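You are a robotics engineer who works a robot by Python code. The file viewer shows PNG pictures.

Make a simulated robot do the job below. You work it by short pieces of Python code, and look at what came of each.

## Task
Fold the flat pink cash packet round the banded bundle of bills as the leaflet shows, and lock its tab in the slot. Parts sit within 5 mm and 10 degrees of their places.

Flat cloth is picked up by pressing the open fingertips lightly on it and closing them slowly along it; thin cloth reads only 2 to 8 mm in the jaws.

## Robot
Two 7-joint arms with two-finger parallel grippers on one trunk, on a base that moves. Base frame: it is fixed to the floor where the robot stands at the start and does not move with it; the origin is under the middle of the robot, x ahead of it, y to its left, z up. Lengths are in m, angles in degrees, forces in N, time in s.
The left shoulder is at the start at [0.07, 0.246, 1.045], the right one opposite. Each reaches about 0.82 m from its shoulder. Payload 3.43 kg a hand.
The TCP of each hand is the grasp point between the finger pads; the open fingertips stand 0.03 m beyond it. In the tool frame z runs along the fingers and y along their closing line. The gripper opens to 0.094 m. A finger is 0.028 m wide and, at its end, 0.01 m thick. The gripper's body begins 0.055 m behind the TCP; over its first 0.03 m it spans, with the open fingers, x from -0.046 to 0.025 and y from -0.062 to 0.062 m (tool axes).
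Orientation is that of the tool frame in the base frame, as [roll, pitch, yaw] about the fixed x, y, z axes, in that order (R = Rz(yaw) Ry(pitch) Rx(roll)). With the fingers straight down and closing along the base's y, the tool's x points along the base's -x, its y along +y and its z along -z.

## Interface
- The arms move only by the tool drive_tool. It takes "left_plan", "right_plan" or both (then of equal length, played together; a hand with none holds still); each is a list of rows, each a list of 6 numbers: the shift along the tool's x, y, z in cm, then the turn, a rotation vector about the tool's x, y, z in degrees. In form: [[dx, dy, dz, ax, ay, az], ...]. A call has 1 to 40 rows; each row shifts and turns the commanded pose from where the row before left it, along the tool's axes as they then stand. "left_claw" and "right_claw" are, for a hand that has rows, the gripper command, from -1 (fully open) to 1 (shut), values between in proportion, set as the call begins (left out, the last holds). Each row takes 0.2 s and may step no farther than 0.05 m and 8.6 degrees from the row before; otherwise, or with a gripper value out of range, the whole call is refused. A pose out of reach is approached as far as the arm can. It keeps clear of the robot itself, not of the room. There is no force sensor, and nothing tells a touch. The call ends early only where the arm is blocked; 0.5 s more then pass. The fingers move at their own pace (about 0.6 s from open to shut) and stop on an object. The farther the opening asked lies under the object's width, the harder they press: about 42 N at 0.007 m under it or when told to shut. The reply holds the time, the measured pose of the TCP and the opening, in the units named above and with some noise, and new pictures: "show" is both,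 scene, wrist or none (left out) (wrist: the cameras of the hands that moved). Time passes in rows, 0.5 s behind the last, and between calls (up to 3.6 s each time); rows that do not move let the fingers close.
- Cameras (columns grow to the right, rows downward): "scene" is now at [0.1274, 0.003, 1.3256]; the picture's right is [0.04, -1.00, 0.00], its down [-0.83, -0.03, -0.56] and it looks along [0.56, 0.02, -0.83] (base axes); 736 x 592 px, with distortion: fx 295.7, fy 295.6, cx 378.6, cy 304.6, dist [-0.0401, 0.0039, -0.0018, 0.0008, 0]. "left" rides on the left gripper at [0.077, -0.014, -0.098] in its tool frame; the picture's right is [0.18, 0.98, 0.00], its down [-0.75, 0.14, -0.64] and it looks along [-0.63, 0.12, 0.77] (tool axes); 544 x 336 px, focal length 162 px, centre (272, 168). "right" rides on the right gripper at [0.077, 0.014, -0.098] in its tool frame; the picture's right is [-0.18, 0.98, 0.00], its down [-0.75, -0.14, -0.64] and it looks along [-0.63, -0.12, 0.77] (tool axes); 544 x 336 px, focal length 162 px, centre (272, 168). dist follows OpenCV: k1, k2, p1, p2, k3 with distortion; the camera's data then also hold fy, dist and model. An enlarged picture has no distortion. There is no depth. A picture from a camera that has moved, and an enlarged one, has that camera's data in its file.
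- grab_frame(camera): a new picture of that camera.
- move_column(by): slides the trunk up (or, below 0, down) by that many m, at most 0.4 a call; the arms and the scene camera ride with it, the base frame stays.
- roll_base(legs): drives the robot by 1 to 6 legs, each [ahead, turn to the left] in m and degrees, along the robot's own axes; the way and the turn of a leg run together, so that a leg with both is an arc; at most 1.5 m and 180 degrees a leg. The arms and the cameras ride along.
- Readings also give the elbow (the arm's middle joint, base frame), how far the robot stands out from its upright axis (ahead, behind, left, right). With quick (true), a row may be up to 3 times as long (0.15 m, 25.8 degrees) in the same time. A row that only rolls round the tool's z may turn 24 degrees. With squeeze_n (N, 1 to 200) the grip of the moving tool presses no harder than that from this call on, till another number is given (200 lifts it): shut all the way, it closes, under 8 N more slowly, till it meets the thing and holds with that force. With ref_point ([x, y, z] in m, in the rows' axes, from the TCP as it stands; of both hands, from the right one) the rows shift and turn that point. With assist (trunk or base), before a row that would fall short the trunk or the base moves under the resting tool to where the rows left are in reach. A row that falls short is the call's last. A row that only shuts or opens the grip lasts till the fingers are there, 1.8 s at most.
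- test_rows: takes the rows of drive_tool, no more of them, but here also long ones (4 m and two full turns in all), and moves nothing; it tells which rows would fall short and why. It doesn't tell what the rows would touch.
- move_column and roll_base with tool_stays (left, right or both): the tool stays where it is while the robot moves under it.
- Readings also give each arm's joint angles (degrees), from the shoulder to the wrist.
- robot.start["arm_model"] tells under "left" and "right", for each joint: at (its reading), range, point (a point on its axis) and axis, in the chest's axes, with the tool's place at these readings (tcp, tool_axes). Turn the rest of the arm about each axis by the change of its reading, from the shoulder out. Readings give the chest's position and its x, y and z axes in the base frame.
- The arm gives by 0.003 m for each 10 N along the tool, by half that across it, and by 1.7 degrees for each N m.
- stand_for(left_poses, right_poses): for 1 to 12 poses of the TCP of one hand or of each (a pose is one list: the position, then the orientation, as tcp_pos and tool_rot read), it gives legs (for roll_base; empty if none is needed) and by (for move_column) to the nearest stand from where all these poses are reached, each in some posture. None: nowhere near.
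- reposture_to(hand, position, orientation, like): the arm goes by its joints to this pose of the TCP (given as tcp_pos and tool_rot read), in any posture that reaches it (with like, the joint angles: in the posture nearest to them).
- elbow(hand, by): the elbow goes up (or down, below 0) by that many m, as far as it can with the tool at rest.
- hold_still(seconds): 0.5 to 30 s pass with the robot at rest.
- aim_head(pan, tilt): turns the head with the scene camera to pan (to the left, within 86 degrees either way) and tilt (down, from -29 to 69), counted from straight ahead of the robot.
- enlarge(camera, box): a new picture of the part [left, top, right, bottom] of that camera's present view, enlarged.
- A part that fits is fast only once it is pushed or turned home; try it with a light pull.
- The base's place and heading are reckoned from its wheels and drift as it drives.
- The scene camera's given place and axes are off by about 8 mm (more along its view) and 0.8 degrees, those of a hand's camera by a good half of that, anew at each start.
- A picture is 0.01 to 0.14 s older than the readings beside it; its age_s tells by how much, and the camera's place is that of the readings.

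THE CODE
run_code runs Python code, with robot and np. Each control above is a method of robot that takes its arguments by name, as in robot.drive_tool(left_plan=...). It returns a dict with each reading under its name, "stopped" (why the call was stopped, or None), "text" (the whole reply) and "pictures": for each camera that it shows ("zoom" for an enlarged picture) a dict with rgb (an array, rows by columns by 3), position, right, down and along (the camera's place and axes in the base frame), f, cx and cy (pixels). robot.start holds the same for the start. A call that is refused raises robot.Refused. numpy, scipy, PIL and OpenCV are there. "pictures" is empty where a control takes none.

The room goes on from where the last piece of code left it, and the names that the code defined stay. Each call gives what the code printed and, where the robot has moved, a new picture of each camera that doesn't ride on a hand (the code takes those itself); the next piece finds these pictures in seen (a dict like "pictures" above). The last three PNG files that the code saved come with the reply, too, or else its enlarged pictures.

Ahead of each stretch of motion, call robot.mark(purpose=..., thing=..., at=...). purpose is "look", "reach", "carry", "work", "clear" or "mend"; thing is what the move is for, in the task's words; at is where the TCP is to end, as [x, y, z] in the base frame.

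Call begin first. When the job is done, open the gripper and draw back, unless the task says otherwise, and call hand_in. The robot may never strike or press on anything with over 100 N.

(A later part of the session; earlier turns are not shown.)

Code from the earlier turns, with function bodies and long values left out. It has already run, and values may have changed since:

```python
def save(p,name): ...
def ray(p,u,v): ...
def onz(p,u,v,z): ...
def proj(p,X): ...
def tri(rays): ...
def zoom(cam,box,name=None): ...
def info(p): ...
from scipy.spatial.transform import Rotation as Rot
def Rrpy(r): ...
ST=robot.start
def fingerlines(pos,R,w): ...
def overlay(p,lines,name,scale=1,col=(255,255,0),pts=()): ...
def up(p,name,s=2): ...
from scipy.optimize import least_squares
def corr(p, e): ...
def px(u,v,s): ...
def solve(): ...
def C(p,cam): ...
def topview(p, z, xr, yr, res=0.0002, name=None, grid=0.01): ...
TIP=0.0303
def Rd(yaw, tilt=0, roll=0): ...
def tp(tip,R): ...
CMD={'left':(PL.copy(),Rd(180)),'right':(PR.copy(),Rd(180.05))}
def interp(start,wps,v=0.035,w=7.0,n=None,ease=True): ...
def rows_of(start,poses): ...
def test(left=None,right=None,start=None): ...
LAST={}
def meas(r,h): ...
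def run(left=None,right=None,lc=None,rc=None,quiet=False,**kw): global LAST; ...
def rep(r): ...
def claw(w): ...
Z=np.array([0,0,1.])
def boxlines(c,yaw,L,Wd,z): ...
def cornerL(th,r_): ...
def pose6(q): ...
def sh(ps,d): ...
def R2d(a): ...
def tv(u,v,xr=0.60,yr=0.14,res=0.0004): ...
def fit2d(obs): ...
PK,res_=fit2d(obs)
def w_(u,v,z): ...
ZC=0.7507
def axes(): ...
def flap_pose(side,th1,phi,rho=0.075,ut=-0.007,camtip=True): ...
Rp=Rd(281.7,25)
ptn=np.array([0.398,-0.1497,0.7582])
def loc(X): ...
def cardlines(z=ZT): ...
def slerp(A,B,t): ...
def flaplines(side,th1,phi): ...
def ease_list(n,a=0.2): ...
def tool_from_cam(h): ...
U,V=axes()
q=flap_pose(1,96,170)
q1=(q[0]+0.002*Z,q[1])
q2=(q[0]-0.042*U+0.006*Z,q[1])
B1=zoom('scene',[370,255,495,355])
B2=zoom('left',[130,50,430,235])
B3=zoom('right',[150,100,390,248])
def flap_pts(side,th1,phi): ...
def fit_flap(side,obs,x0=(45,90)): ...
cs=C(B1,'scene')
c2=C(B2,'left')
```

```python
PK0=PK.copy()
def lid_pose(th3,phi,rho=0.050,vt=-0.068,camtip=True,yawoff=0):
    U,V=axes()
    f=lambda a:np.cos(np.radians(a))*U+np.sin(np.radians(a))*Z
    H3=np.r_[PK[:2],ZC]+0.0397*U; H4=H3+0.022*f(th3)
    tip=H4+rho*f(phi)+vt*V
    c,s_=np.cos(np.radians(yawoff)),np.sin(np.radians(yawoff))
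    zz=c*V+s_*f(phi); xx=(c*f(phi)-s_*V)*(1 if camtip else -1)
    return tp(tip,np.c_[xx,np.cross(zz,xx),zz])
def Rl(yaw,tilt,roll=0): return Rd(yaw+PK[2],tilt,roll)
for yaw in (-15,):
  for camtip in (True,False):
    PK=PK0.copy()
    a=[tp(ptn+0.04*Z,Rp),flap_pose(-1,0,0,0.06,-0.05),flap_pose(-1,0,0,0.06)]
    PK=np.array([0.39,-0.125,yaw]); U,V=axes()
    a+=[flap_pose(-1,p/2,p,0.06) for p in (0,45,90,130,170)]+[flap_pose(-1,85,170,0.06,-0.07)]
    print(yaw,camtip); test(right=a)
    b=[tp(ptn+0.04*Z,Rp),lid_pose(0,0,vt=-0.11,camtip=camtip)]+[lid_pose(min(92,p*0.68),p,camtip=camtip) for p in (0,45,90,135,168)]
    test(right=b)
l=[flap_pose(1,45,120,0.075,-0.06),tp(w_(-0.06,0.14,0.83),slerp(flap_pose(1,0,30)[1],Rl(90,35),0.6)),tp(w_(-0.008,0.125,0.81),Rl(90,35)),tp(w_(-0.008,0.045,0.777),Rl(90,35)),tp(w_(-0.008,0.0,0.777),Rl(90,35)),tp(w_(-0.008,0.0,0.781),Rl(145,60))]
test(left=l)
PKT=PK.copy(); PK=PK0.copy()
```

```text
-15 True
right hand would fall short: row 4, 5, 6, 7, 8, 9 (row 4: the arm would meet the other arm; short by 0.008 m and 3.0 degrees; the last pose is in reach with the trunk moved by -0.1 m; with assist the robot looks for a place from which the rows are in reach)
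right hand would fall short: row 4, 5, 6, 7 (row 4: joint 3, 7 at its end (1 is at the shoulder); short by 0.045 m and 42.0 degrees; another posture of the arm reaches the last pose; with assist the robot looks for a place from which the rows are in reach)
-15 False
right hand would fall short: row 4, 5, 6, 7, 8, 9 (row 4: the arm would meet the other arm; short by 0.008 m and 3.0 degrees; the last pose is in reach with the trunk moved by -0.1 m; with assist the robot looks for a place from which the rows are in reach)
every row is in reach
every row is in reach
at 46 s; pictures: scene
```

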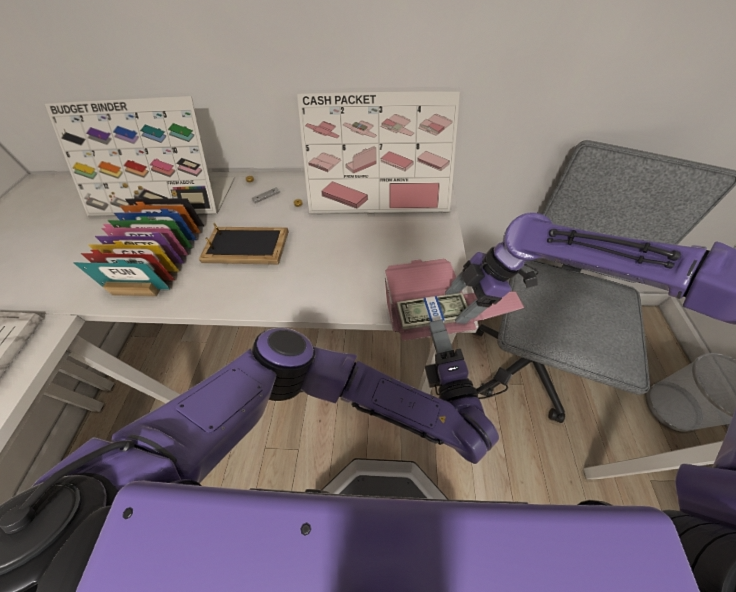

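```python
def with_pk(pk,fn):
    global PK
    old=PK; PK=np.array(pk,float)
    try: return fn()
    finally: PK=old
def push_pose(phi,th1,rho=0.042,u=-0.008,R=None,gap=0.0007):
    U,V=axes(); R=Rl(90,35) if R is None else R
    f=lambda a:np.cos(np.radians(a))*V+np.sin(np.radians(a))*Z
    n=-f(phi+90)  # outer normal
    c=np.r_[PK[:2],ZC]+0.0865*V+0.018*f(th1)+rho*f(phi)+u*U
    return tp(c+n*(gap+0.014*abs(R[:,0]@n)+0.011*abs(R[:,1]@n)),R)
for PKT in ([0.39,-0.125,-15],[0.388,-0.130,-8]):
    L=[flap_pose(1,45,120,0.075,-0.06),tp(w_(-0.06,0.14,0.83),slerp(flap_pose(1,0,30)[1],Rl(90,35),0.6)),tp(w_(-0.008,0.14,0.81),Rl(90,35))]
    Rr=[tp(ptn+0.04*Z,Rp),flap_pose(-1,0,0,0.06,-0.05),flap_pose(-1,0,0,0.06)]
    L+=with_pk(PKT,lambda:[push_pose(87,38,gap=0.01),push_pose(180,90)]+[push_pose(180,90)]*5)
    Rr+=with_pk(PKT,lambda:[flap_pose(-1,p/2,p,0.06) for p in (0,0,45,90,130,170)]+[flap_pose(-1,85,170,0.06,-0.07)])
    print(PKT); test(left=L,right=Rr)
```

```text
[0.39, -0.125, -15]
right hand would fall short: row 7, 8, 9, 10 (row 7: joint 2, 7 at its end (1 is at the shoulder); short by 0.044 m and 38.0 degrees; the last pose is in reach with the trunk moved by -0.1 m; with assist the robot looks for a place from which the rows are in reach)
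[0.388, -0.13, -8]
right hand would fall short: row 7, 8, 9, 10 (row 7: the arm would meet the robot's body; short by 0.041 m and 36.0 degrees; the last pose is in reach with the trunk moved by 0.1 m; with assist the robot looks for a place from which the rows are in reach)
at 46 s; pictures: scene
```

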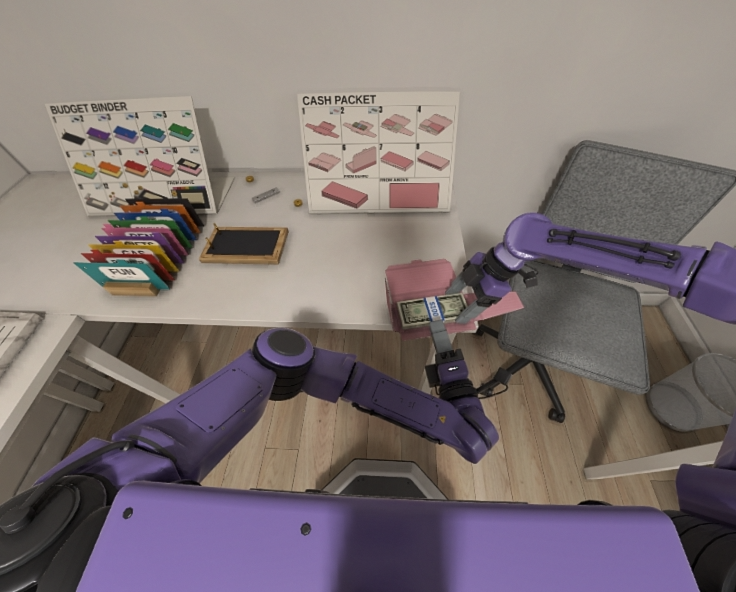

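```python
AM=ST['arm_model']
def fk(h,q,chest=None,full=False):
    m=AM[h]; R=np.eye(3); t=np.zeros(3); pts=[]
    for i in range(7):
        ax=np.array(m['axis'][i]); ax=ax/np.linalg.norm(ax); p=np.array(m['point'][i])
        pts.append(R@p+t)
        Ri=Rot.from_rotvec(ax*np.radians(q[i]-m['at'][i])).as_matrix()
        t=R@(p-Ri@p)+t; R=R@Ri
    c=np.array(LAST['chest position']) if chest is None else np.array(chest)
    P=R@np.array(m['tcp'])+t+c; Rt=R@np.array(m['tool_axes']).T
    return (P,Rt,np.array(pts)+c) if full else (P,Rt)
for h in('left','right'):
    P,Rt=fk(h,LAST[h+'_joint angles']); print(P.round(4),LAST[h+'_tcp_pos'],Rot.from_matrix(Rt).as_euler('xyz',degrees=True).round(1),LAST[h+'_tool_rot'])
def ik(h,pose,q0,chest=None,wq=0.0002,lim=True):
    rg=np.array(AM[h]['range'],float)
    if not lim: rg[6]=[-400,400]
    def f(q):
        P,Rt=fk(h,q,chest)
        return np.r_[(P-pose[0])*100,Rot.from_matrix(Rt@pose[1].T).as_rotvec()*10,wq*(q-q0)]
    q0=np.array(q0,float)
    s=least_squares(f,np.clip(q0,rg[:,0]+.01,rg[:,1]-.01),bounds=(rg[:,0],rg[:,1]),max_nfev=60)
    return s.x,np.linalg.norm(s.fun[:6])
def follow(h,poses,q0,chest=None,show=True,lim=False,start=None):
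    q=np.array(q0,float); prev=start or fk(h,q,chest)
    for i,ps in enumerate(poses):
        for s_ in interp(prev,[ps],v=0.06,w=25,ease=False): q,e=ik(h,s_,q,chest,lim=lim)
        prev=ps
        if show: print(i,q.round(0),round(e,2),'elbow',fk(h,q,chest,True)[2][3].round(2))
    return q
PKT=[0.39,-0.125,-15]
Rr=[tp(ptn+0.04*Z,Rp),flap_pose(-1,0,0,0.06,-0.05),flap_pose(-1,0,0,0.06)]
Rr+=with_pk(PKT,lambda:[flap_pose(-1,p/2,p,0.06) for p in (0,45,90,130,170)]+[flap_pose(-1,85,170,0.06,-0.07)])
q=follow('right',Rr,LAST['right_joint angles'])
```

```text
[ 0.3071 -0.1044  0.7877] [0.3064, -0.105, 0.7873] [-89.9  -9.9 -78.5] [-89.9, -9.9, -78.5]
[ 0.4001 -0.1623  0.7854] [0.4016, -0.1624, 0.7859] [180.   25.  -78.2] [-180.0, 25.0, -78.3]
0 [108.  47.  59.  96. -35. -71. -48.] 0.0 elbow [ 0.17 -0.44  1.1 ]
1 [  -1.   80.  147.  134. -164.  -49.   -4.] 6.36 elbow [-0.02 -0.53  0.98]
2 [   2.   74.  147.  123. -164.  -29.  -22.] 5.52 elbow [-0.01 -0.52  0.95]
3 [  88.   43.   26.  126. -150. -146.  110.] 0.0 elbow [ 0.18 -0.44  1.01]
4 [ 101.   36.   21.  134. -131. -155.   76.] 0.0 elbow [ 0.2  -0.41  1.06]
5 [ 105.   25.   26.  134. -111. -161.   39.] 0.0 elbow [ 0.22 -0.36  1.09]
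6 [ 103.   15.   31.  128. -100. -163.    3.] 0.0 elbow [ 0.24 -0.31  1.08]
7 [  99.    5.   30.  120.  -96. -158.  -35.] 0.0 elbow [ 0.25 -0.26  1.06]
8 [ 106.  -21.   24.  125.  -67. -157.  -12.] 0.0 elbow [ 0.22 -0.13  1.09]
at 46 s; pictures: none, as the robot has not moved
```

```python
def tst(left=None,right=None):
    kw={}
    n=max(len(left or []),len(right or []))
    for h,ps in(('left',left),('right',right)):
        if ps: kw[h+'_plan']=rows_of(CMD[h],list(ps)+[ps[-1]]*(n-len(ps)))
    try: return robot.test_rows(**kw)['text'][:230]
    except robot.Refused as e: return 'REFUSED '+str(e)[:200]
L=[flap_pose(1,45,120,0.075,-0.06),tp(w_(-0.06,0.14,0.83),slerp(flap_pose(1,0,30)[1],Rl(90,35),0.6)),tp(w_(-0.008,0.14,0.81),Rl(90,35))]
for camtip in (True,False):
  for PKT in ([0.39,-0.125,-15],[0.388,-0.130,-8],[0.386,-0.136,0],list(PK0)):
    Rr=[tp(ptn+0.04*Z,Rp),flap_pose(-1,0,0,0.06,-0.05,camtip),flap_pose(-1,0,0,0.06,camtip=camtip)]
    Rr+=with_pk(PKT,lambda:[flap_pose(-1,p/2,p,0.06,camtip=camtip) for p in (0,20,45,70,90,110,130,150,170)]+[flap_pose(-1,85,170,0.06,-0.07,camtip)])
    print(camtip,PKT,tst(L,Rr))
```

```text
True [0.39, -0.125, -15] right hand would fall short: row 7, 8, 9, 10, 11, 12, 13 (row 7: the arm would meet the robot's body; short by 0.022 m and 18.0 degrees; the last pose is in reach with the trunk moved by -0.1 m; with assist the robot looks for a p
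True [0.388, -0.13, -8] right hand would fall short: row 7, 8, 9, 10, 11, 12, 13 (row 7: the arm would meet the robot's body; short by 0.018 m and 15.0 degrees; the last pose is in reach with the trunk moved by 0.1 m; with assist the robot looks for a pl
True [0.386, -0.136, 0] right hand would fall short: row 7, 8, 9, 10, 11, 12, 13 (row 7: the arm would meet the robot's body; short by 0.015 m and 12.0 degrees; the last pose is in reach with the trunk moved by 0.1 m; with assist the robot looks for a pl
True [np.float64(0.3868692722336673), np.float64(-0.10030270722478493), np.float64(11.475647500284962)] right hand would fall short: row 7, 8, 9, 10, 11, 12, 13 (row 7: the arm would meet the robot's body; short by 0.016 m and 13.0 degrees; the last pose is in reach with the trunk moved by 0.1 m; with assist the robot looks for a pl
False [0.39, -0.125, -15] right hand would fall short: row 7, 8, 9, 10, 11, 12, 13 (row 7: joint 5, 7 at its end (1 is at the shoulder); short by 0.027 m and 22.0 degrees; the last pose is in reach with the trunk moved by -0.1 m; with assist the robot look
False [0.388, -0.13, -8] right hand would fall short: row 7, 8, 9, 10, 11, 12, 13 (row 7: joint 5, 7 at its end (1 is at the shoulder); short by 0.02 m and 15.0 degrees; the last pose is in reach with the trunk moved by 0.1 m; with assist the robot looks 
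False [0.386, -0.136, 0] right hand would fall short: row 7, 8, 9, 10, 11, 12, 13 (row 7: joint 5, 7 at its end (1 is at the shoulder); short by 0.008 m and 6.0 degrees; the last pose is in reach with the trunk moved by 0.1 m; with assist the robot looks 
False [np.float64(0.3868692722336673), np.float64(-0.10030270722478493), np.float64(11.475647500284962)] right hand would fall short: row 8, 9, 10, 11, 12, 13 (row 8: joint 5, 7 at its end (1 is at the shoulder); short by 0.021 m and 16.0 degrees; the last pose is in reach with the trunk moved by 0.1 m; with assist the robot looks fo
at 46 s; pictures: scene
```

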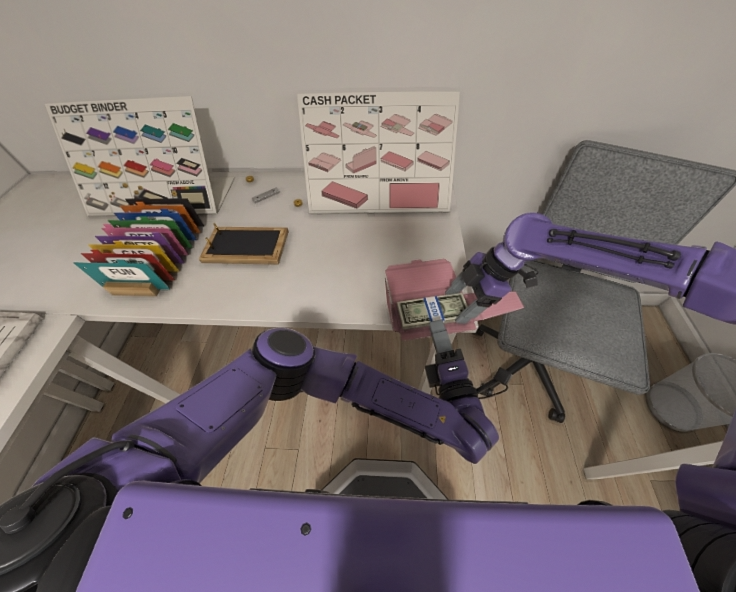

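```python
rng=np.random.default_rng(0)
def sols(h,pose,chest=None,n=40):
    rg=np.array(AM[h]['range'],float); out=[]
    for i in range(n):
        q0=rng.uniform(rg[:,0],rg[:,1]); q0[0]=rng.uniform(-20,150); q0[1]=rng.uniform(0,80); q0[2]=rng.uniform(-30,100); q0[3]=rng.uniform(60,130)
        q,e=ik(h,pose,q0,chest)
        if e<0.05: out.append(q)
    return sorted(out,key=lambda q:(q[5]>0,q[0]))
PKT=[0.39,-0.125,-15]
import time; t0=time.time()
for name,pose in [('start',flap_pose(-1,0,0,0.06)),('mid',with_pk(PKT,lambda:flap_pose(-1,45,90,0.06))),('end',with_pk(PKT,lambda:flap_pose(-1,85,170,0.06)))]:
    print(name)
    for q in sols('right',pose,n=24): print('  ',q.round(0),fk('right',q,None,True)[2][3].round(2))
print(time.time()-t0)
```

```text
start
   [ 33.  73.  97. 116. 126. -61.  61.] [ 0.02 -0.51  0.95]
   [ 35.  73.  94. 116. 126. -62.  61.] [ 0.03 -0.51  0.95]
   [ 40.  73.  89. 116. 127. -63.  62.] [ 0.03 -0.51  0.96]
   [ 43.  73.  86. 116. 128. -64.  62.] [ 0.03 -0.51  0.96]
   [ 50.  72.  78. 116. 129. -66.  64.] [ 0.04 -0.51  0.97]
   [ 67.  70.  58. 116. 134. -72.  68.] [ 0.06 -0.51  0.98]
   [ 82.  66.  42. 116. 140. -79.  74.] [ 0.09 -0.5   1.  ]
   [ 84.  64.  39. 116. 142. -81.  75.] [ 0.1  -0.5   1.01]
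   [ 84.  64.  39. 116. 142. -81.  75.] [ 0.1  -0.5   1.01]
   [  95.  -23.  -24.  116. -121. -135.  169.] [ 0.23 -0.14  1.04]
   [  55.   72.   72.  116.  -86.   68. -152.] [ 0.05 -0.51  0.97]
   [  62.   71.   65.  116.  -86.   70. -152.] [ 0.06 -0.51  0.98]
   [  86.   64.   37.  116.  -84.   82. -151.] [ 0.1  -0.5   1.01]
   [  90.   60.   31.  116.  -84.   86. -151.] [ 0.11 -0.49  1.02]
   [  95.   56.   24.  116.  -83.   90. -150.] [ 0.13 -0.48  1.03]
   [ 104.    8.   -6.  116.  -68.  129. -137.] [ 0.24 -0.29  1.08]
   [ 104.   21.    0.  116.  -74.  121. -142.] [ 0.23 -0.35  1.08]
mid
   [  9.  54. 122. 134. 153. -99. -58.] [ 0.   -0.47  0.86]
   [  27.   58.  103.  134.  164. -110.  -47.] [ 0.04 -0.48  0.89]
   [  27.   58.  103.  134.  164. -110.  -47.] [ 0.04 -0.48  0.89]
   [  27.   58.  103.  134.  164. -110.  -47.] [ 0.04 -0.48  0.89]
   [  76.   52.   54.  134. -161. -137.  -12.] [ 0.15 -0.46  0.98]
   [  90.   44.   41.  134. -143. -148.    6.] [ 0.18 -0.43  1.02]
   [ 104.   26.   27.  134. -112. -161.   37.] [ 0.22 -0.36  1.08]
   [ 111.   11.   20.  134. -100. -157.   50.] [ 0.23 -0.29  1.12]
   [ 114.    4.   18.  134.  -97. -151.   53.] [ 0.23 -0.26  1.13]
   [ 115.   -1.   16.  134.  -96. -148.   54.] [ 0.23 -0.23  1.14]
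   [161. 147. -31. 134. 131. -70. -81.] [-0.1  -0.39  0.8 ]
   [ 37.  59.  94. 134. -87. 115.  62.] [ 0.06 -0.48  0.91]
   [ 56.  58.  74. 134. -87. 125.  62.] [ 0.1  -0.48  0.94]
   [ 79.  51.  52. 134. -85. 139.  64.] [ 0.15 -0.46  0.99]
   [ 80.  51.  51. 134. -85. 140.  64.] [ 0.15 -0.46  0.99]
   [ 83.  49.  47. 134. -85. 143.  64.] [ 0.16 -0.45  1.  ]
   [104.  27.  27. 134. -75. 160.  74.] [ 0.22 -0.37  1.08]
   [112.   7.  19. 134. -49. 154. 101.] [ 0.24 -0.27  1.13]
end
   [  23.   40.  105.  120.  156. -108. -132.] [ 0.06 -0.41  0.83]
   [  29.   41.   99.  120.  163. -114. -127.] [ 0.08 -0.41  0.84]
   [  31.   41.   97.  120.  164. -115. -126.] [ 0.08 -0.41  0.84]
   [  31.   41.   97.  120.  164. -115. -126.] [ 0.08 -0.41  0.84]
   [  31.   41.   97.  120.  164. -115. -126.] [ 0.08 -0.41  0.84]
   [  31.   41.   97.  120.  164. -115. -126.] [ 0.08 -0.41  0.84]
   [  64.   36.   64.  120. -157. -142.  -91.] [ 0.18 -0.4   0.93]
   [  70.   34.   58.  120. -147. -148.  -82.] [ 0.19 -0.39  0.94]
   [  75.   31.   53.  120. -140. -152.  -74.] [ 0.2  -0.38  0.96]
   [  93.   14.   36.  120. -103. -164.  -41.] [ 0.24 -0.3   1.03]
   [  97.    8.   31.  120.  -98. -161.  -36.] [ 0.25 -0.27  1.05]
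   [ 106.  -10.   22.  120.  -92. -144.  -33.] [ 0.24 -0.18  1.1 ]
   [ 111.  -23.   18.  120.  -90. -130.  -32.] [ 0.21 -0.13  1.11]
   [ 18.  39. 110. 120. -93. 105. -21.] [ 0.04 -0.41  0.82]
   [ 43.  41.  85. 120. -91. 125. -22.] [ 0.12 -0.42  0.87]
   [ 43.  41.  85. 120. -91. 125. -22.] [ 0.12 -0.42  0.87]
   [ 54.  40.  74. 120. -90. 133. -22.] [ 0.15 -0.41  0.9 ]
   [ 55.  39.  72. 120. -90. 135. -22.] [ 0.15 -0.41  0.9 ]
   [ 90.  18.  38. 120. -77. 164. -14.] [ 0.24 -0.32  1.02]
   [100.   2.  28. 120. -50. 156.  11.] [ 0.25 -0.24  1.07]
   [106. -11.  22. 120. -25. 144.  34.] [ 0.24 -0.18  1.1 ]
   [111. -23.  18. 120.  -4. 130.  53.] [ 0.21 -0.13  1.11]
   [111. -23.  18. 120.  -4. 130.  53.] [ 0.21 -0.13  1.11]
20.528388738632202
at 46 s; pictures: none, as the robot has not moved
```

```python
def shv(ps,d): return [(q[0]+np.array(d),q[1]) for q in ps]
for PKT in ([0.39,-0.125,-15],[0.386,-0.136,0]):
  for dx in (0,0.07):
    for dz in (-0.12,0.07,0.14):
        Rr=[tp(ptn+0.04*Z,Rp),flap_pose(-1,0,0,0.06,-0.05),flap_pose(-1,0,0,0.06)]
        Rr+=with_pk(PKT,lambda:[flap_pose(-1,p/2,p,0.06) for p in (0,20,45,70,90,110,130,150,170)]+[flap_pose(-1,85,170,0.06,-0.07)])
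        LL=L+with_pk(PKT,lambda:[push_pose(87,38,gap=0.01),push_pose(180,90)])
        print(PKT,dx,dz,tst(shv(LL,[dx,0,-dz]),shv(Rr,[dx,0,-dz]))[:150])
```

```text
[0.39, -0.125, -15] 0 -0.12 left hand would fall short: row 2, 3, 4, 5, 6, 7, 8, 9, 10, 11, 12, 13 (row 2: the arm would meet the robot's body; short by 0.065 m and 92.0 degrees;
[0.39, -0.125, -15] 0 0.07 right hand would fall short: row 7, 8, 9, 10, 11, 12, 13 (row 7: joint 2, 7 at its end (1 is at the shoulder); short by 0.022 m and 17.0 degrees; the 
[0.39, -0.125, -15] 0 0.14 right hand would fall short: row 7, 8, 9, 10, 11, 12, 13 (row 7: joint 2, 7 at its end (1 is at the shoulder); short by 0.022 m and 17.0 degrees; anot
[0.39, -0.125, -15] 0.07 -0.12 left hand would fall short: row 2, 3, 4, 5, 6, 7, 8, 9, 10, 11, 12, 13 (row 2: the arm would meet the robot's body; short by 0.043 m and 62.0 degrees;
[0.39, -0.125, -15] 0.07 0.07 right hand would fall short: row 7, 8, 9, 10, 11, 12, 13 (row 7: the arm would meet the robot's body; short by 0.015 m and 12.0 degrees; the last pose
[0.39, -0.125, -15] 0.07 0.14 right hand would fall short: row 7, 8, 9, 10, 11, 12, 13 (row 7: joint 2, 7 at its end (1 is at the shoulder); short by 0.015 m and 11.0 degrees; anot
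[0.386, -0.136, 0] 0 -0.12 left hand would fall short: row 2, 3, 4, 5, 6, 7, 8, 9, 10, 11, 12, 13 (row 2: the arm would meet the robot's body; short by 0.065 m and 92.0 degrees;
[0.386, -0.136, 0] 0 0.07 right hand would fall short: row 7, 8, 9, 10, 11, 12, 13 (row 7: joint 2, 7 at its end (1 is at the shoulder); short by 0.015 m and 12.0 degrees; anot
[0.386, -0.136, 0] 0 0.14 right hand would fall short: row 7, 8, 9, 10, 11, 12, 13 (row 7: joint 2, 7 at its end (1 is at the shoulder); short by 0.013 m and 10.0 degrees; anot
[0.386, -0.136, 0] 0.07 -0.12 left hand would fall short: row 2, 3, 4, 5, 6, 7, 8, 9, 10, 11, 12, 13 (row 2: the arm would meet the robot's body; short by 0.043 m and 62.0 degrees;
[0.386, -0.136, 0] 0.07 0.07 right hand would fall short: row 7, 8, 9, 10, 11, 12, 13 (row 7: joint 2, 7 at its end (1 is at the shoulder); short by 0.004 m and 3.0 degrees; anoth
[0.386, -0.136, 0] 0.07 0.14 right hand would fall short: row 7, 8, 9, 10, 11, 12, 13 (row 7: joint 2, 7 at its end (1 is at the shoulder); short by 0.003 m and 2.0 degrees; anoth
at 46 s; pictures: scene
```

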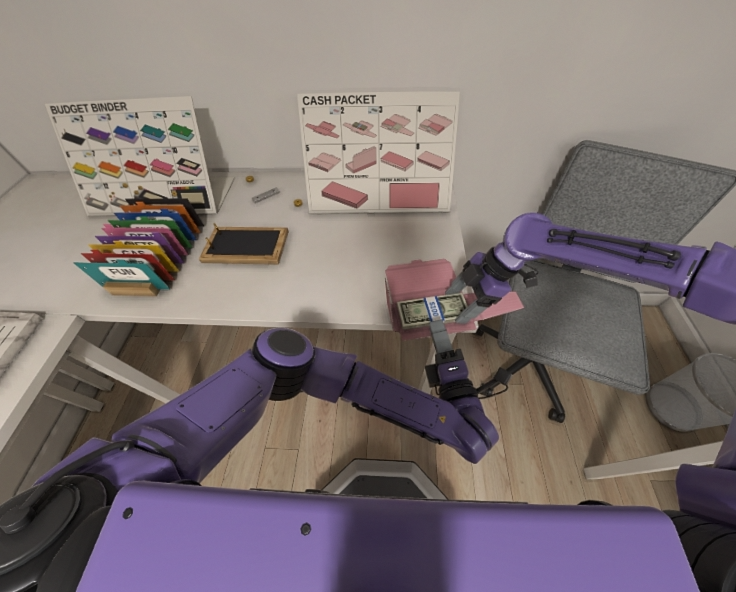

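```python
def Rh(head,pitch,roll=0):
    # fingers point at heading/pitch(down); roll 0: camera up, closing line level
    h,p=np.radians(head),np.radians(pitch)
    z=np.array([np.cos(h)*np.cos(p),np.sin(h)*np.cos(p),-np.sin(p)]); x=np.array([np.cos(h)*np.sin(p),np.sin(h)*np.sin(p),np.cos(p)])
    return np.c_[x,np.cross(z,x),z]@Rot.from_euler('z',roll,degrees=True).as_matrix()
print(flap_pose(-1,0,0)[1].round(2),Rh(11.5,0,90).round(2))
for PKT in ([0.39,-0.125,-15],[0.388,-0.130,-8],[0.386,-0.136,0]):
    rollR=with_pk(PKT,lambda:[flap_pose(-1,p/2,p,0.06) for p in (0,20,45,70,90,110,130,150,170)]+[flap_pose(-1,85,170,0.06,-0.07)])
    LL=L+with_pk(PKT,lambda:[push_pose(87,38,gap=0.01),push_pose(180,90)])
    up0=tp(ptn+0.04*Z,Rp)
    S={'S1':[up0,tp([0.38,-0.28,0.80],Rh(70,20,120)),tp([0.35,-0.28,0.76],Rh(50,0,90)),flap_pose(-1,0,0,0.06,-0.05),flap_pose(-1,0,0,0.06)],
       'S2':[up0,tp([0.37,-0.27,0.80],Rh(-25,50,90)),tp([0.35,-0.28,0.76],Rh(-25,5,90)),flap_pose(-1,0,0,0.06,-0.05),flap_pose(-1,0,0,0.06)],
       'S3':[up0,tp([0.34,-0.25,0.80],Rh(PKT[2],50,90)),with_pk(PKT,lambda:flap_pose(-1,0,0,0.06,-0.05))],
       'S4':[up0,tp([0.34,-0.22,0.80],Rh(PKT[2]-15,50,90)),tp([0.31,-0.25,0.77],Rh(PKT[2]-15,15,90)),with_pk(PKT,lambda:flap_pose(-1,0,0,0.06,-0.05))]}
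    for k,v in S.items(): print(PKT,k,len(v),tst(LL,v+rollR)[:150])
```

```text
[[ 0.2   0.    0.98]
 [-0.98  0.    0.2 ]
 [ 0.   -1.    0.  ]] [[ 0.2   0.    0.98]
 [-0.98 -0.    0.2 ]
 [ 0.   -1.    0.  ]]
[0.39, -0.125, -15] S1 5 right hand would fall short: row 3, 4, 5, 6, 7, 8, 9, 10, 11, 12, 13 (row 3: joint 7 at its end (1 is at the shoulder); short by 0.048 m and 29.0 degr
[0.39, -0.125, -15] S2 5 every row is in reach
[0.39, -0.125, -15] S3 3 right hand would fall short: row 3, 4 (row 3: joint 4 at its end (1 is at the shoulder); short by 0.087 m and 48.0 degrees; the last pose is in reach 
[0.39, -0.125, -15] S4 4 every row is in reach
[0.388, -0.13, -8] S1 5 right hand would fall short: row 3, 4, 5, 6, 7, 8, 9, 10, 11, 12, 13, 14, 15 (row 3: joint 7 at its end (1 is at the shoulder); short by 0.048 m and 2
[0.388, -0.13, -8] S2 5 every row is in reach
[0.388, -0.13, -8] S3 3 right hand would fall short: row 3, 4 (row 3: joint 4 at its end (1 is at the shoulder); short by 0.089 m and 50.0 degrees; the last pose is in reach 
[0.388, -0.13, -8] S4 4 every row is in reach
[0.386, -0.136, 0] S1 5 right hand would fall short: row 3, 4, 5, 6, 7, 8, 9, 10, 11, 12, 13, 14, 15 (row 3: joint 7 at its end (1 is at the shoulder); short by 0.048 m and 2
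[0.386, -0.136, 0] S2 5 every row is in reach
[0.386, -0.136, 0] S3 3 right hand would fall short: row 3, 4, 5, 6, 7 (row 3: joint 4 at its end (1 is at the shoulder); short by 0.091 m and 50.0 degrees; the last pose is 
[0.386, -0.136, 0] S4 4 right hand would fall short: row 3, 4 (row 3: joint 4 at its end (1 is at the shoulder); short by 0.057 m and 30.0 degrees; the last pose is in reach
at 46 s; pictures: scene
```

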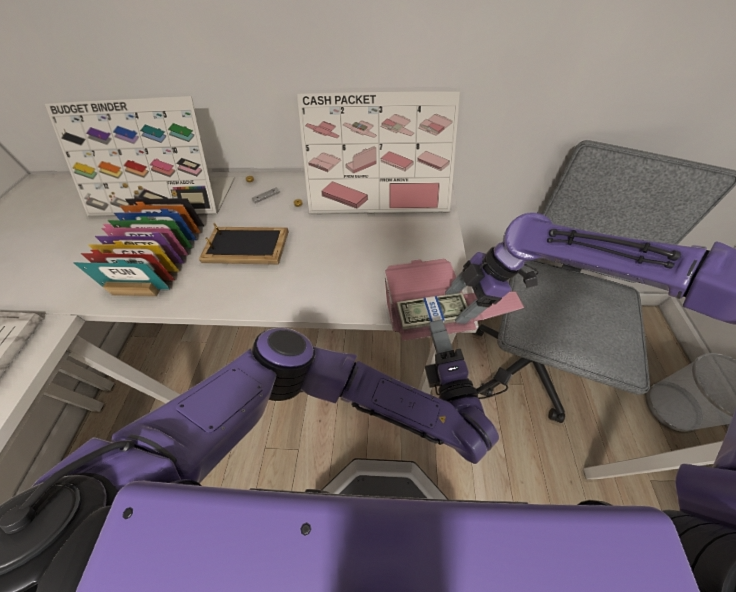

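```python
PKT=[0.39,-0.125,-15]
U,V=axes()
Lw=[flap_pose(1,45,125,0.06,-0.065),tp(w_(-0.062,0.125,0.825),Rh(-25,30,-25)),tp(w_(-0.02,0.135,0.822),Rh(-75,50,-120+0))]
print(np.degrees((Rot.from_matrix(Lw[2][1]).inv()*Rot.from_matrix(with_pk(PKT,lambda:Rl(90,35)))).magnitude()))
# find the roll of the push pose in Rh terms
for ro in (-180,-90,0,90): print(ro,np.degrees((Rot.from_matrix(Rh(-105,55,ro)).inv()*Rot.from_matrix(with_pk(PKT,lambda:Rl(90,35)))).magnitude()).round(0))
print([np.degrees((Rot.from_matrix(Rh(11.5,0,ro)).inv()*Rot.from_matrix(CMD['left'][1])).magnitude()).round(0) for ro in (-90,0,80)])
```

```text
40.43497052098056
-180 0.0
-90 90.0
0 180.0
90 90.0
[np.float64(170.0), np.float64(80.0), np.float64(0.0)]
at 46 s; pictures: none, as the robot has not moved
```

```python
def RP(head=-90,pitch=55,roll=0): return Rh(head+PK[2],pitch,roll)
def pushL(phi,th1,rho=0.042,u=-0.008,gap=0.0007,R=None): return push_pose(phi,th1,rho,u,RP() if R is None else R,gap)
Lw=[tp(w_(-0.062,0.05,0.80),Rh(0,12,62)),tp(w_(-0.066,0.125,0.815),Rh(-40,35,30)),tp(w_(-0.02,0.140,0.815),Rh(-85,52,5))]
r1=interp(CMD['right'],[tp(ptn+0.012*Z,Rp),tp(ptn+0.04*Z+np.array([0,-0.012,0]),Rp)],n=5)
gR=flap_pose(-1,0,0,0.06,-0.006); preR=flap_pose(-1,0,0,0.06,-0.048)
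r2=interp(r1[-1],[tp([0.372,-0.255,0.80],Rh(-22,52,90)),tp([0.352,-0.275,0.765],Rh(-20,10,90)),preR],w=7.8,v=0.03)
ll=interp(CMD['left'],Lw,n=5+len(r2)-3)
print(len(r2),len(ll))
def mx(h,ps,st=None):
    a=np.array(rows_of(st or CMD[h],ps)); return np.linalg.norm(a[:,:3],axis=1).max().round(2),np.linalg.norm(a[:,3:],axis=1).max().round(2)
print(mx('left',ll),mx('right',r1+r2))
rollR=with_pk(PKT,lambda:[flap_pose(-1,p/2,p,0.06,-0.006) for p in (0,30,60,90,130,170)])
n=len(r1+r2)
print(tst(ll+[ll[-1]]*(n-len(ll))+with_pk(PKT,lambda:[pushL(87,38,gap=0.012),pushL(180,90)]),r1+r2+[gR]+rollR))
q=follow('right',(r1+r2)[4::3]+[preR,gR]+rollR,LAST['right_joint angles'])
q=follow('left',ll[2::4]+with_pk(PKT,lambda:[pushL(87,38,gap=0.012),pushL(180,90)]),LAST['left_joint angles'])
```

```text
24 26
(np.float64(1.2), np.float64(5.08)) (np.float64(1.36), np.float64(7.07))
every row is in reach
0 [108.  49.  59.  96. -35. -72. -49.] 0.0 elbow [ 0.16 -0.45  1.1 ]
1 [112.  52.  56. 102. -44. -67. -43.] 0.0 elbow [ 0.15 -0.46  1.1 ]
2 [119.  59.  51. 117. -72. -63. -16.] 0.0 elbow [ 0.11 -0.48  1.11]
3 [120.  62.  48. 129. -98. -73.  19.] 0.0 elbow [ 0.1  -0.49  1.11]
4 [ 116.   60.   45.  138. -117.  -92.   50.] 0.0 elbow [ 0.12 -0.49  1.1 ]
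5 [ 100.   55.   38.  138. -143. -114.   75.] 0.0 elbow [ 0.14 -0.47  1.05]
6 [  92.   51.   29.  131. -164. -124.   88.] 0.0 elbow [ 0.15 -0.46  1.03]
7 [ 104.   26.    2.  124. -164. -130.  119.] 0.0 elbow [ 0.22 -0.37  1.08]
8 [ 103.   20.   -4.  121. -164. -133.  129.] 0.0 elbow [ 0.23 -0.35  1.08]
9 [ 103.   20.   -4.  121. -164. -133.  129.] 0.0 elbow [ 0.23 -0.35  1.08]
10 [ 104.   15.   -3.  116. -163. -125.  128.] 0.0 elbow [ 0.24 -0.32  1.08]
11 [  91.   37.   21.  126. -138. -152.  121.] 0.0 elbow [ 0.2  -0.41  1.02]
12 [ 101.   31.   17.  132. -126. -157.   99.] 0.0 elbow [ 0.21 -0.39  1.06]
13 [ 107.   23.   18.  135. -112. -160.   76.] 0.0 elbow [ 0.22 -0.35  1.1 ]
14 [ 110.   13.   21.  134. -101. -157.   49.] 0.0 elbow [ 0.23 -0.3   1.12]
15 [ 109.    4.   25.  128.  -95. -153.    7.] 0.0 elbow [ 0.24 -0.25  1.11]
16 [ 103.   -3.   26.  119.  -94. -151.  -34.] 0.0 elbow [ 0.25 -0.22  1.08]
0 [  60.   -7.   69.   93. -129. -162.  -78.] 0.0 elbow [0.2  0.18 0.89]
1 [  67.    3.   68.  112. -131. -150.  -74.] 0.0 elbow [0.22 0.24 0.92]
2 [  90.   16.   60.  132. -134. -116.  -76.] 0.0 elbow [0.24 0.3  1.03]
3 [ 108.   34.   50.  143. -150.  -73.  -87.] 0.0 elbow [0.2  0.39 1.11]
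4 [ 126.   41.   39.  138. -146.  -28. -113.] 0.0 elbow [0.16 0.42 1.16]
5 [ 139.   21.   25.  122. -159.   16. -112.] 0.0 elbow [0.16 0.34 1.23]
6 [ 127.   -4.   16.   82. -164.   60. -130.] 0.0 elbow [0.21 0.22 1.19]
7 [ 123.  -12.   21.   80. -159.   53. -123.] 0.0 elbow [0.21 0.17 1.18]
at 46 s; pictures: scene
```

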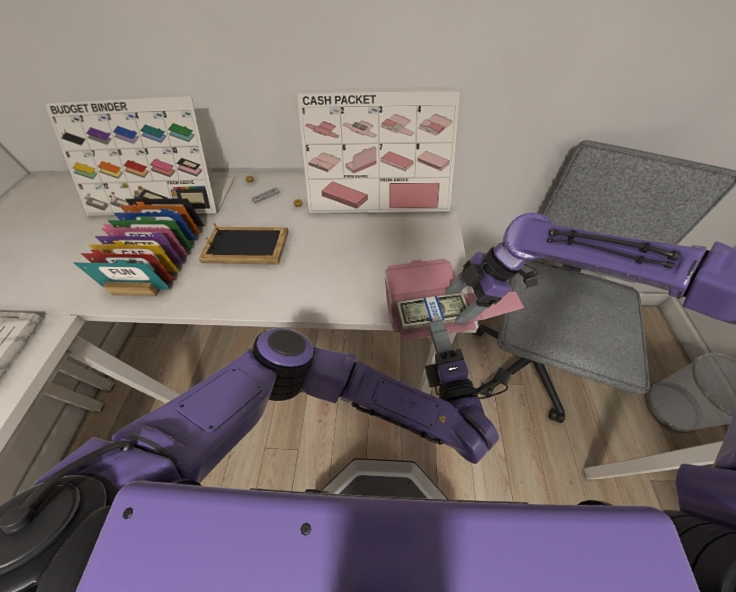

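```python
robot.mark(purpose='reach',thing='right flap of the packet',at=gR[0].round(4).tolist())
r=run(left=ll[:6],right=[CMD['right']]+r1,rc=claw(0.082),lc=1,quiet=True)
r=run(left=ll[6:],right=r2,rc=claw(0.016))
B1=zoom('scene',[370,250,550,370]); overlay(C(B1,'scene'),cardlines()+flaplines(-1,0,0)+boxlines(PK[:2],PK[2],.066,.156,0.7655)+fingerlines(*meas(r,'right'),r['right_width']+.0018),'a.png',1.5)
B3=zoom('right',[170,70,390,205]); overlay(C(B3,'right'),flaplines(-1,0,0),'c.png',2)
B2=zoom('left',[100,0,444,213]); up(B2,'b.png')
```

```text
left tip [0.3395 0.033  0.8141] err mm [ 0.1  0.  -0.9] deg [ 0.3 -0.2  0.2] w 0.0 q [144.2, 4.3, 15.4, 117.0, -134.1, 34.5, -138.0]
right tip [ 0.3728 -0.275   0.7493] err mm [-0.1 -1.9 -1.4] deg [ 0.3  0.1 -0.2] w 0.0154 q [103.0, 19.6, -4.1, 120.9, -163.1, -134.0, 129.8]
t 52.8 chest [-0.1113, -0.0, 1.042]
at 53 s; pictures: scene, a.png, c.png, b.png
```

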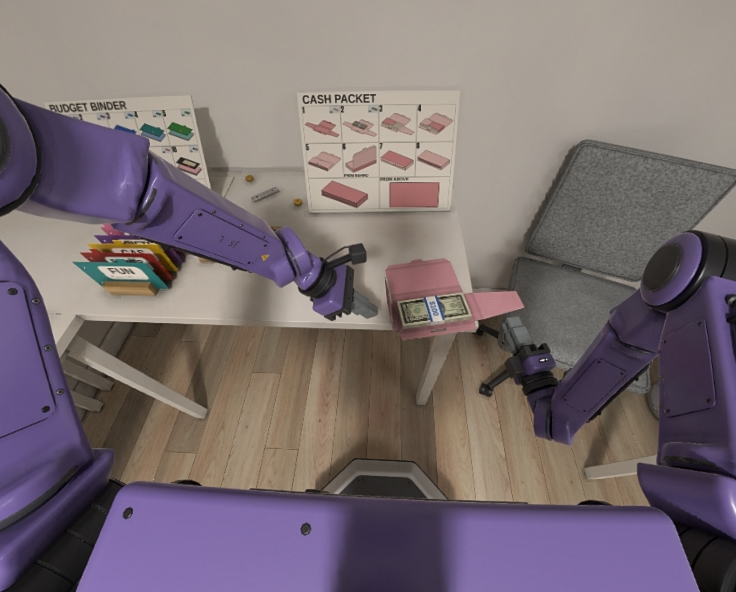

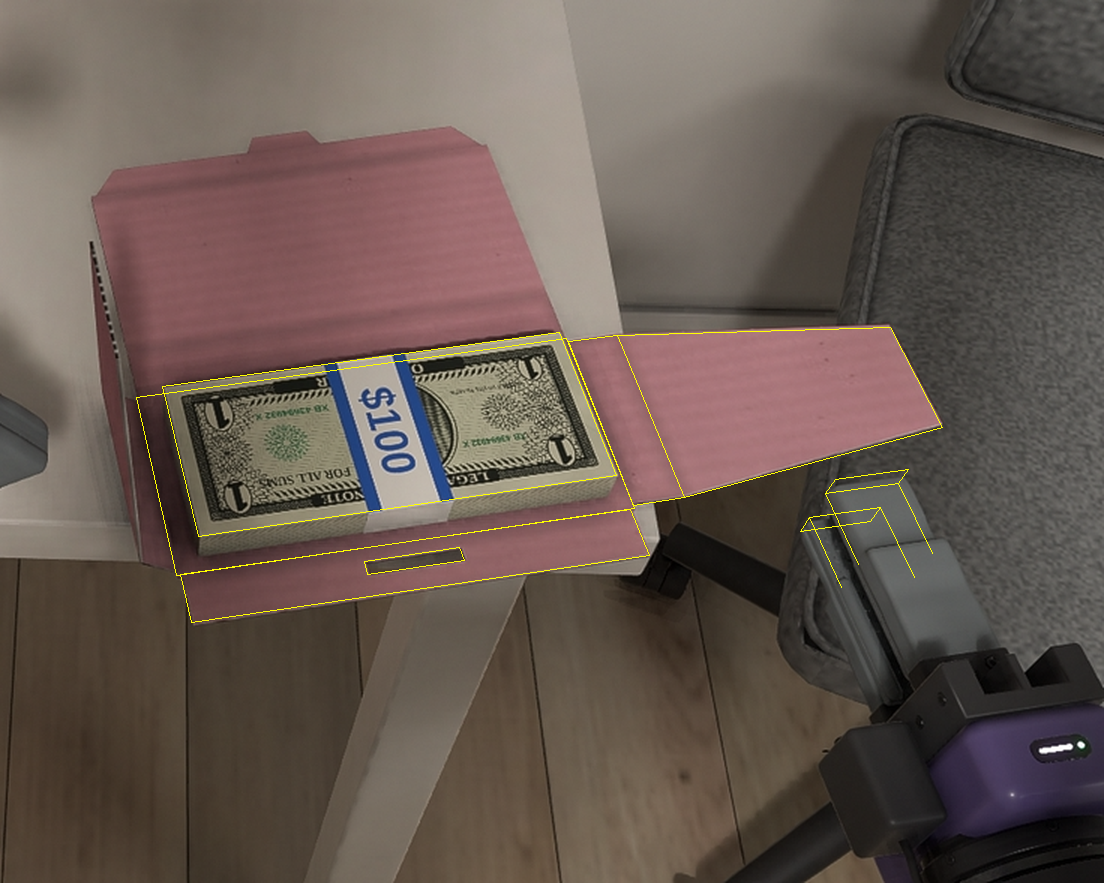

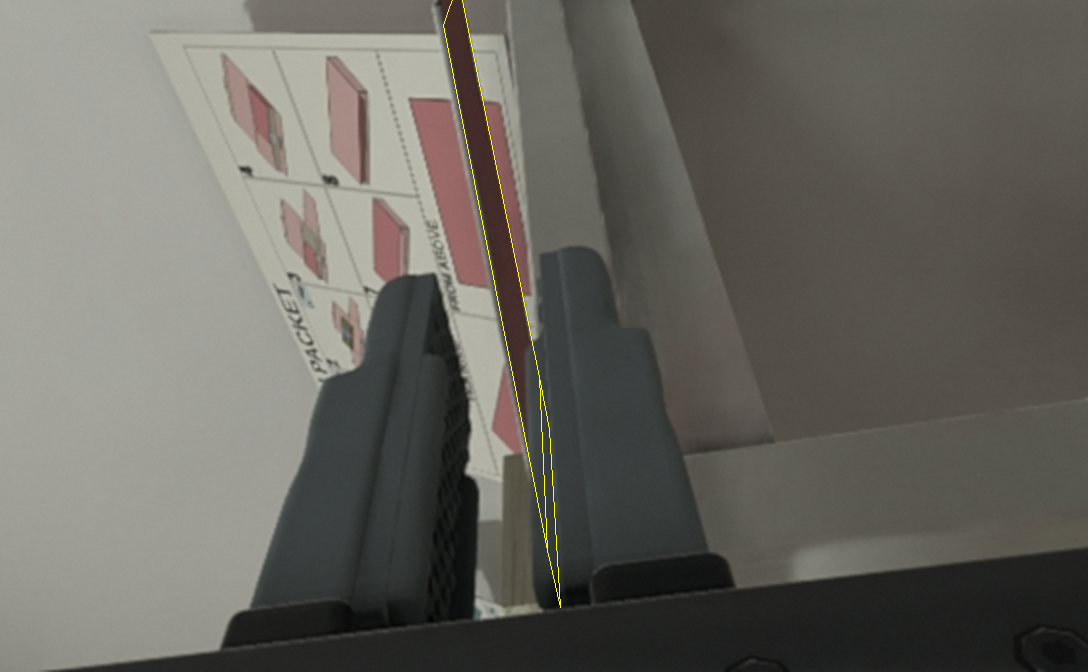

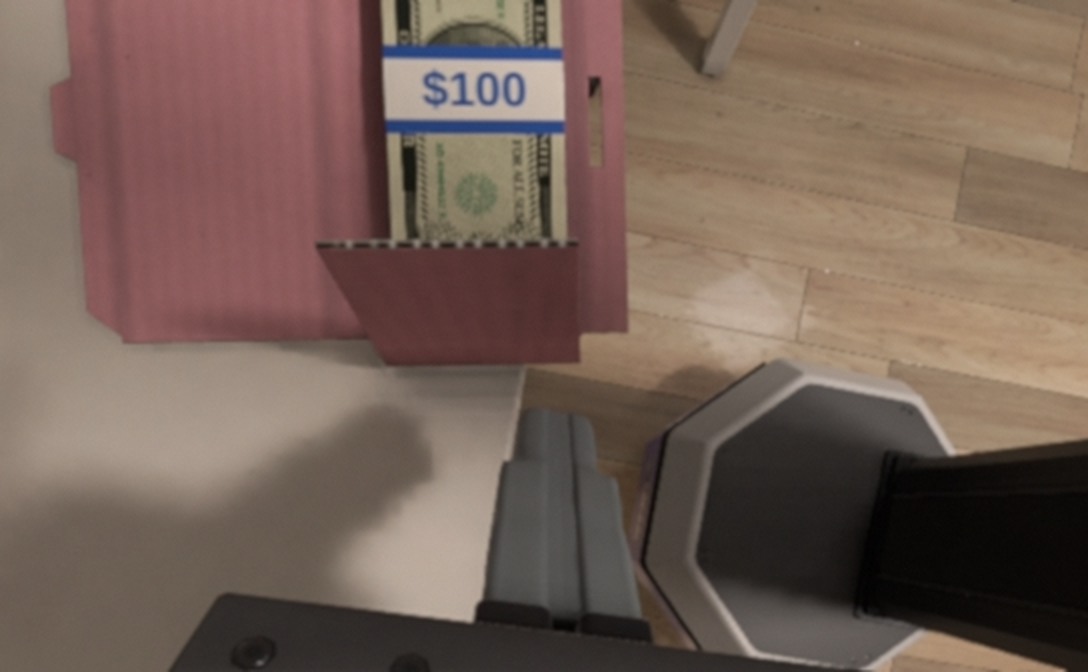

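```python
def off(q,d): return (q[0]+np.array(d,float),q[1])
OR=np.array([0,0.001,0.0012])
r=run(right=interp(CMD['right'],[off(gR,OR)],n=5),quiet=True)
r=run(right=[CMD['right']],rc=1,squeeze_n=20)
robot.mark(purpose='carry',thing='packet with the bundle, turned so that its lid overhangs the edge',at=with_pk(PKT,lambda:flap_pose(-1,0,0,0.06,-0.006))[0].round(4).tolist())
dr=[off(with_pk(PK0+(np.array(PKT)-PK0)*t,lambda:flap_pose(-1,0,0,0.06,-0.006)),OR) for t in ease_list(12,0.3)]
lp=with_pk(PKT,lambda:pushL(87,38,gap=0.014))
dl_=[CMD['left']]*3+interp(CMD['left'],[lp],n=9)
print(tst(dl_,dr))
r=run(left=dl_,right=dr)
B1=zoom('scene',[370,250,550,370]); PK=np.array(PKT,float)
overlay(C(B1,'scene'),cardlines()+flaplines(-1,0,0)+flaplines(1,38,87)+boxlines(PK[:2],PK[2],.066,.156,0.7655),'a.png',1.5)
B2=zoom('left',[100,0,444,213]); up(B2,'b.png')
```

```text
left tip [0.3393 0.033  0.814 ] err mm [-0.1  0.  -1. ] deg [ 0.3 -0.2  0.2] w 0.0 q [144.0, 4.4, 15.4, 116.9, -134.0, 34.3, -138.1]
right tip [ 0.4139 -0.2648  0.7508] err mm [-0.2 -1.1 -1.1] deg [ 0.4 -0.2  0. ] w 0.0006 q [103.3, 7.3, -6.7, 115.4, -153.7, -129.9, 137.5]
t 55.0 chest [-0.1122, 0.0007, 1.0431]
every row is in reach
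left tip [0.4155 0.002  0.8013] err mm [-0.1  0.6 -1.1] deg [ 0.2 -0.1  0. ] w 0.0 q [128.5, -10.0, 9.6, 83.0, -154.6, 63.6, -136.8]
right tip [ 0.3409 -0.2839  0.7496] err mm [-0.2 -0.6 -2.3] deg [ 0.2 -0.1  0.1] w 0.0006 q [94.0, 29.9, 16.6, 125.5, -125.6, -158.5, 133.6]
t 57.8 chest [-0.111, -0.0013, 1.0448]
at 58 s; pictures: scene, a.png, b.png
```

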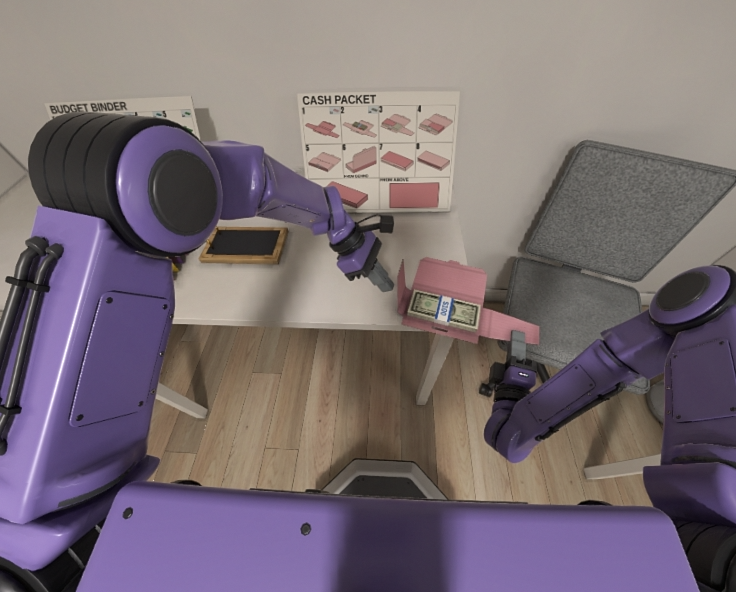

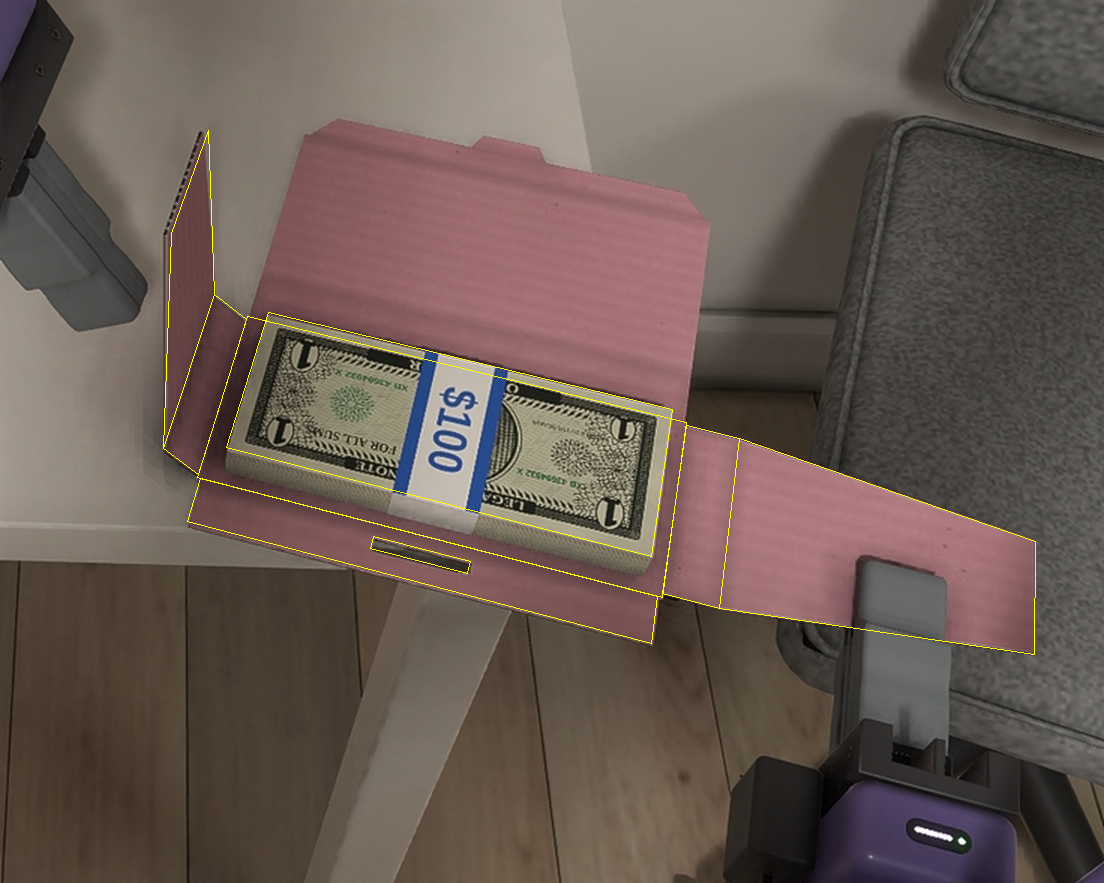

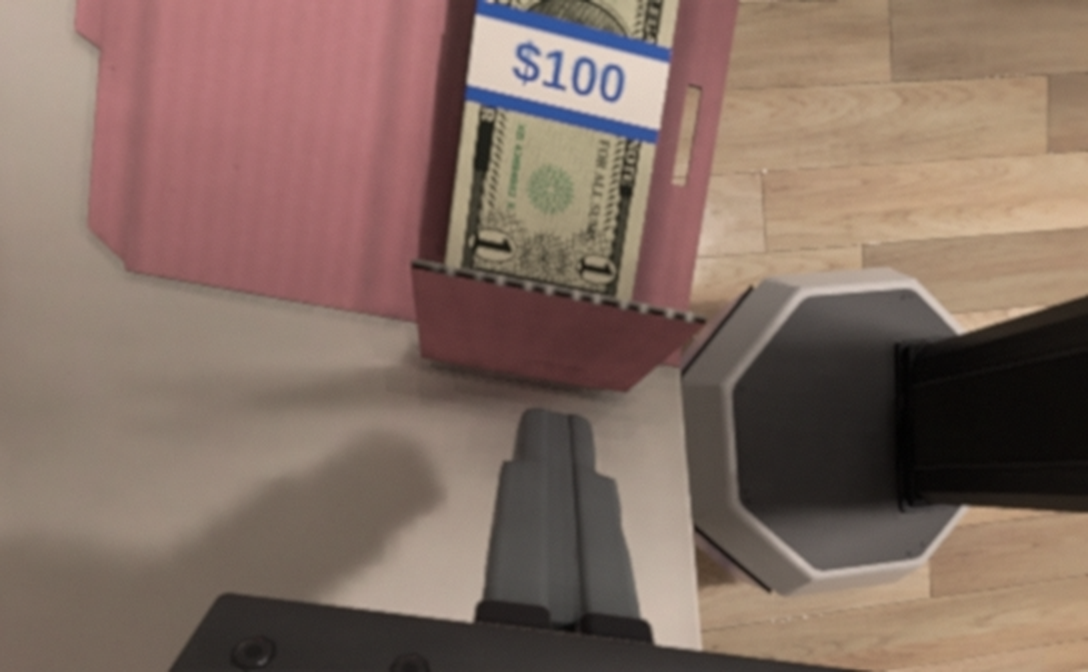

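```python
def pushL2(phi,th1,ru=0.0585,u=-0.008,gap=0.0007):
    U,V=axes(); R=RP()
    f=lambda a:np.cos(np.radians(a))*V+np.sin(np.radians(a))*Z
    n=-f(phi+90); H2=np.r_[PK[:2],ZC]+0.0865*V+0.018*f(th1)+u*U
    xx=R[:,0]
    if xx@n<0: tip=H2+ru*f(phi)+gap*n-0.014*xx
    else: tip=H2+(ru-0.028)*f(phi)+gap*n+0.014*xx
    return tp(tip,R)
ph=87+94.3*ease_list(12,0.25)
pl=interp(CMD['left'],[pushL2(87,38,gap=0.002)],n=2,ease=False)+[pushL2(p,38+(p-87)*52/94.3) for p in ph]
pl.append(off(pl[-1],[0,0,-0.0008]))
print(mx('left',pl),tst(pl), (loc(pl[-1][0]+TIP*pl[-1][1][:,2])*1000).round(1))
robot.mark(purpose='work',thing='left flap of the packet, held down on the bundle',at=pl[-1][0].round(4).tolist())
r=run(left=pl)
B1=zoom('scene',[390,250,530,360])
overlay(C(B1,'scene'),cardlines()+flaplines(-1,0,0)+flaplines(1,90,181.3),'a.png',1.5)
B2=zoom('left',[100,0,444,213]); overlay(C(B2,'left'),cardlines()+flaplines(1,90,181.3),'b.png',2)
```

```text
(np.float64(1.18), np.float64(0.0)) every row is in reach [ -8.   44.5 775.9]
left tip [ 0.3933 -0.0782  0.7782] err mm [-0.5  1.8  2.3] deg [ 0.1 -0.1  0.1] w 0.0 q [125.6, -18.8, 14.0, 79.9, -147.9, 57.0, -130.6]
right tip [ 0.3404 -0.284   0.7495] err mm [-0.7 -0.8 -2.4] deg [ 0.2 -0.1  0. ] w 0.0006 q [94.0, 29.9, 16.6, 125.5, -125.6, -158.5, 133.6]
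t 61.0 chest [-0.1114, -0.0012, 1.0449]
at 61 s; pictures: scene, a.png, b.png
```

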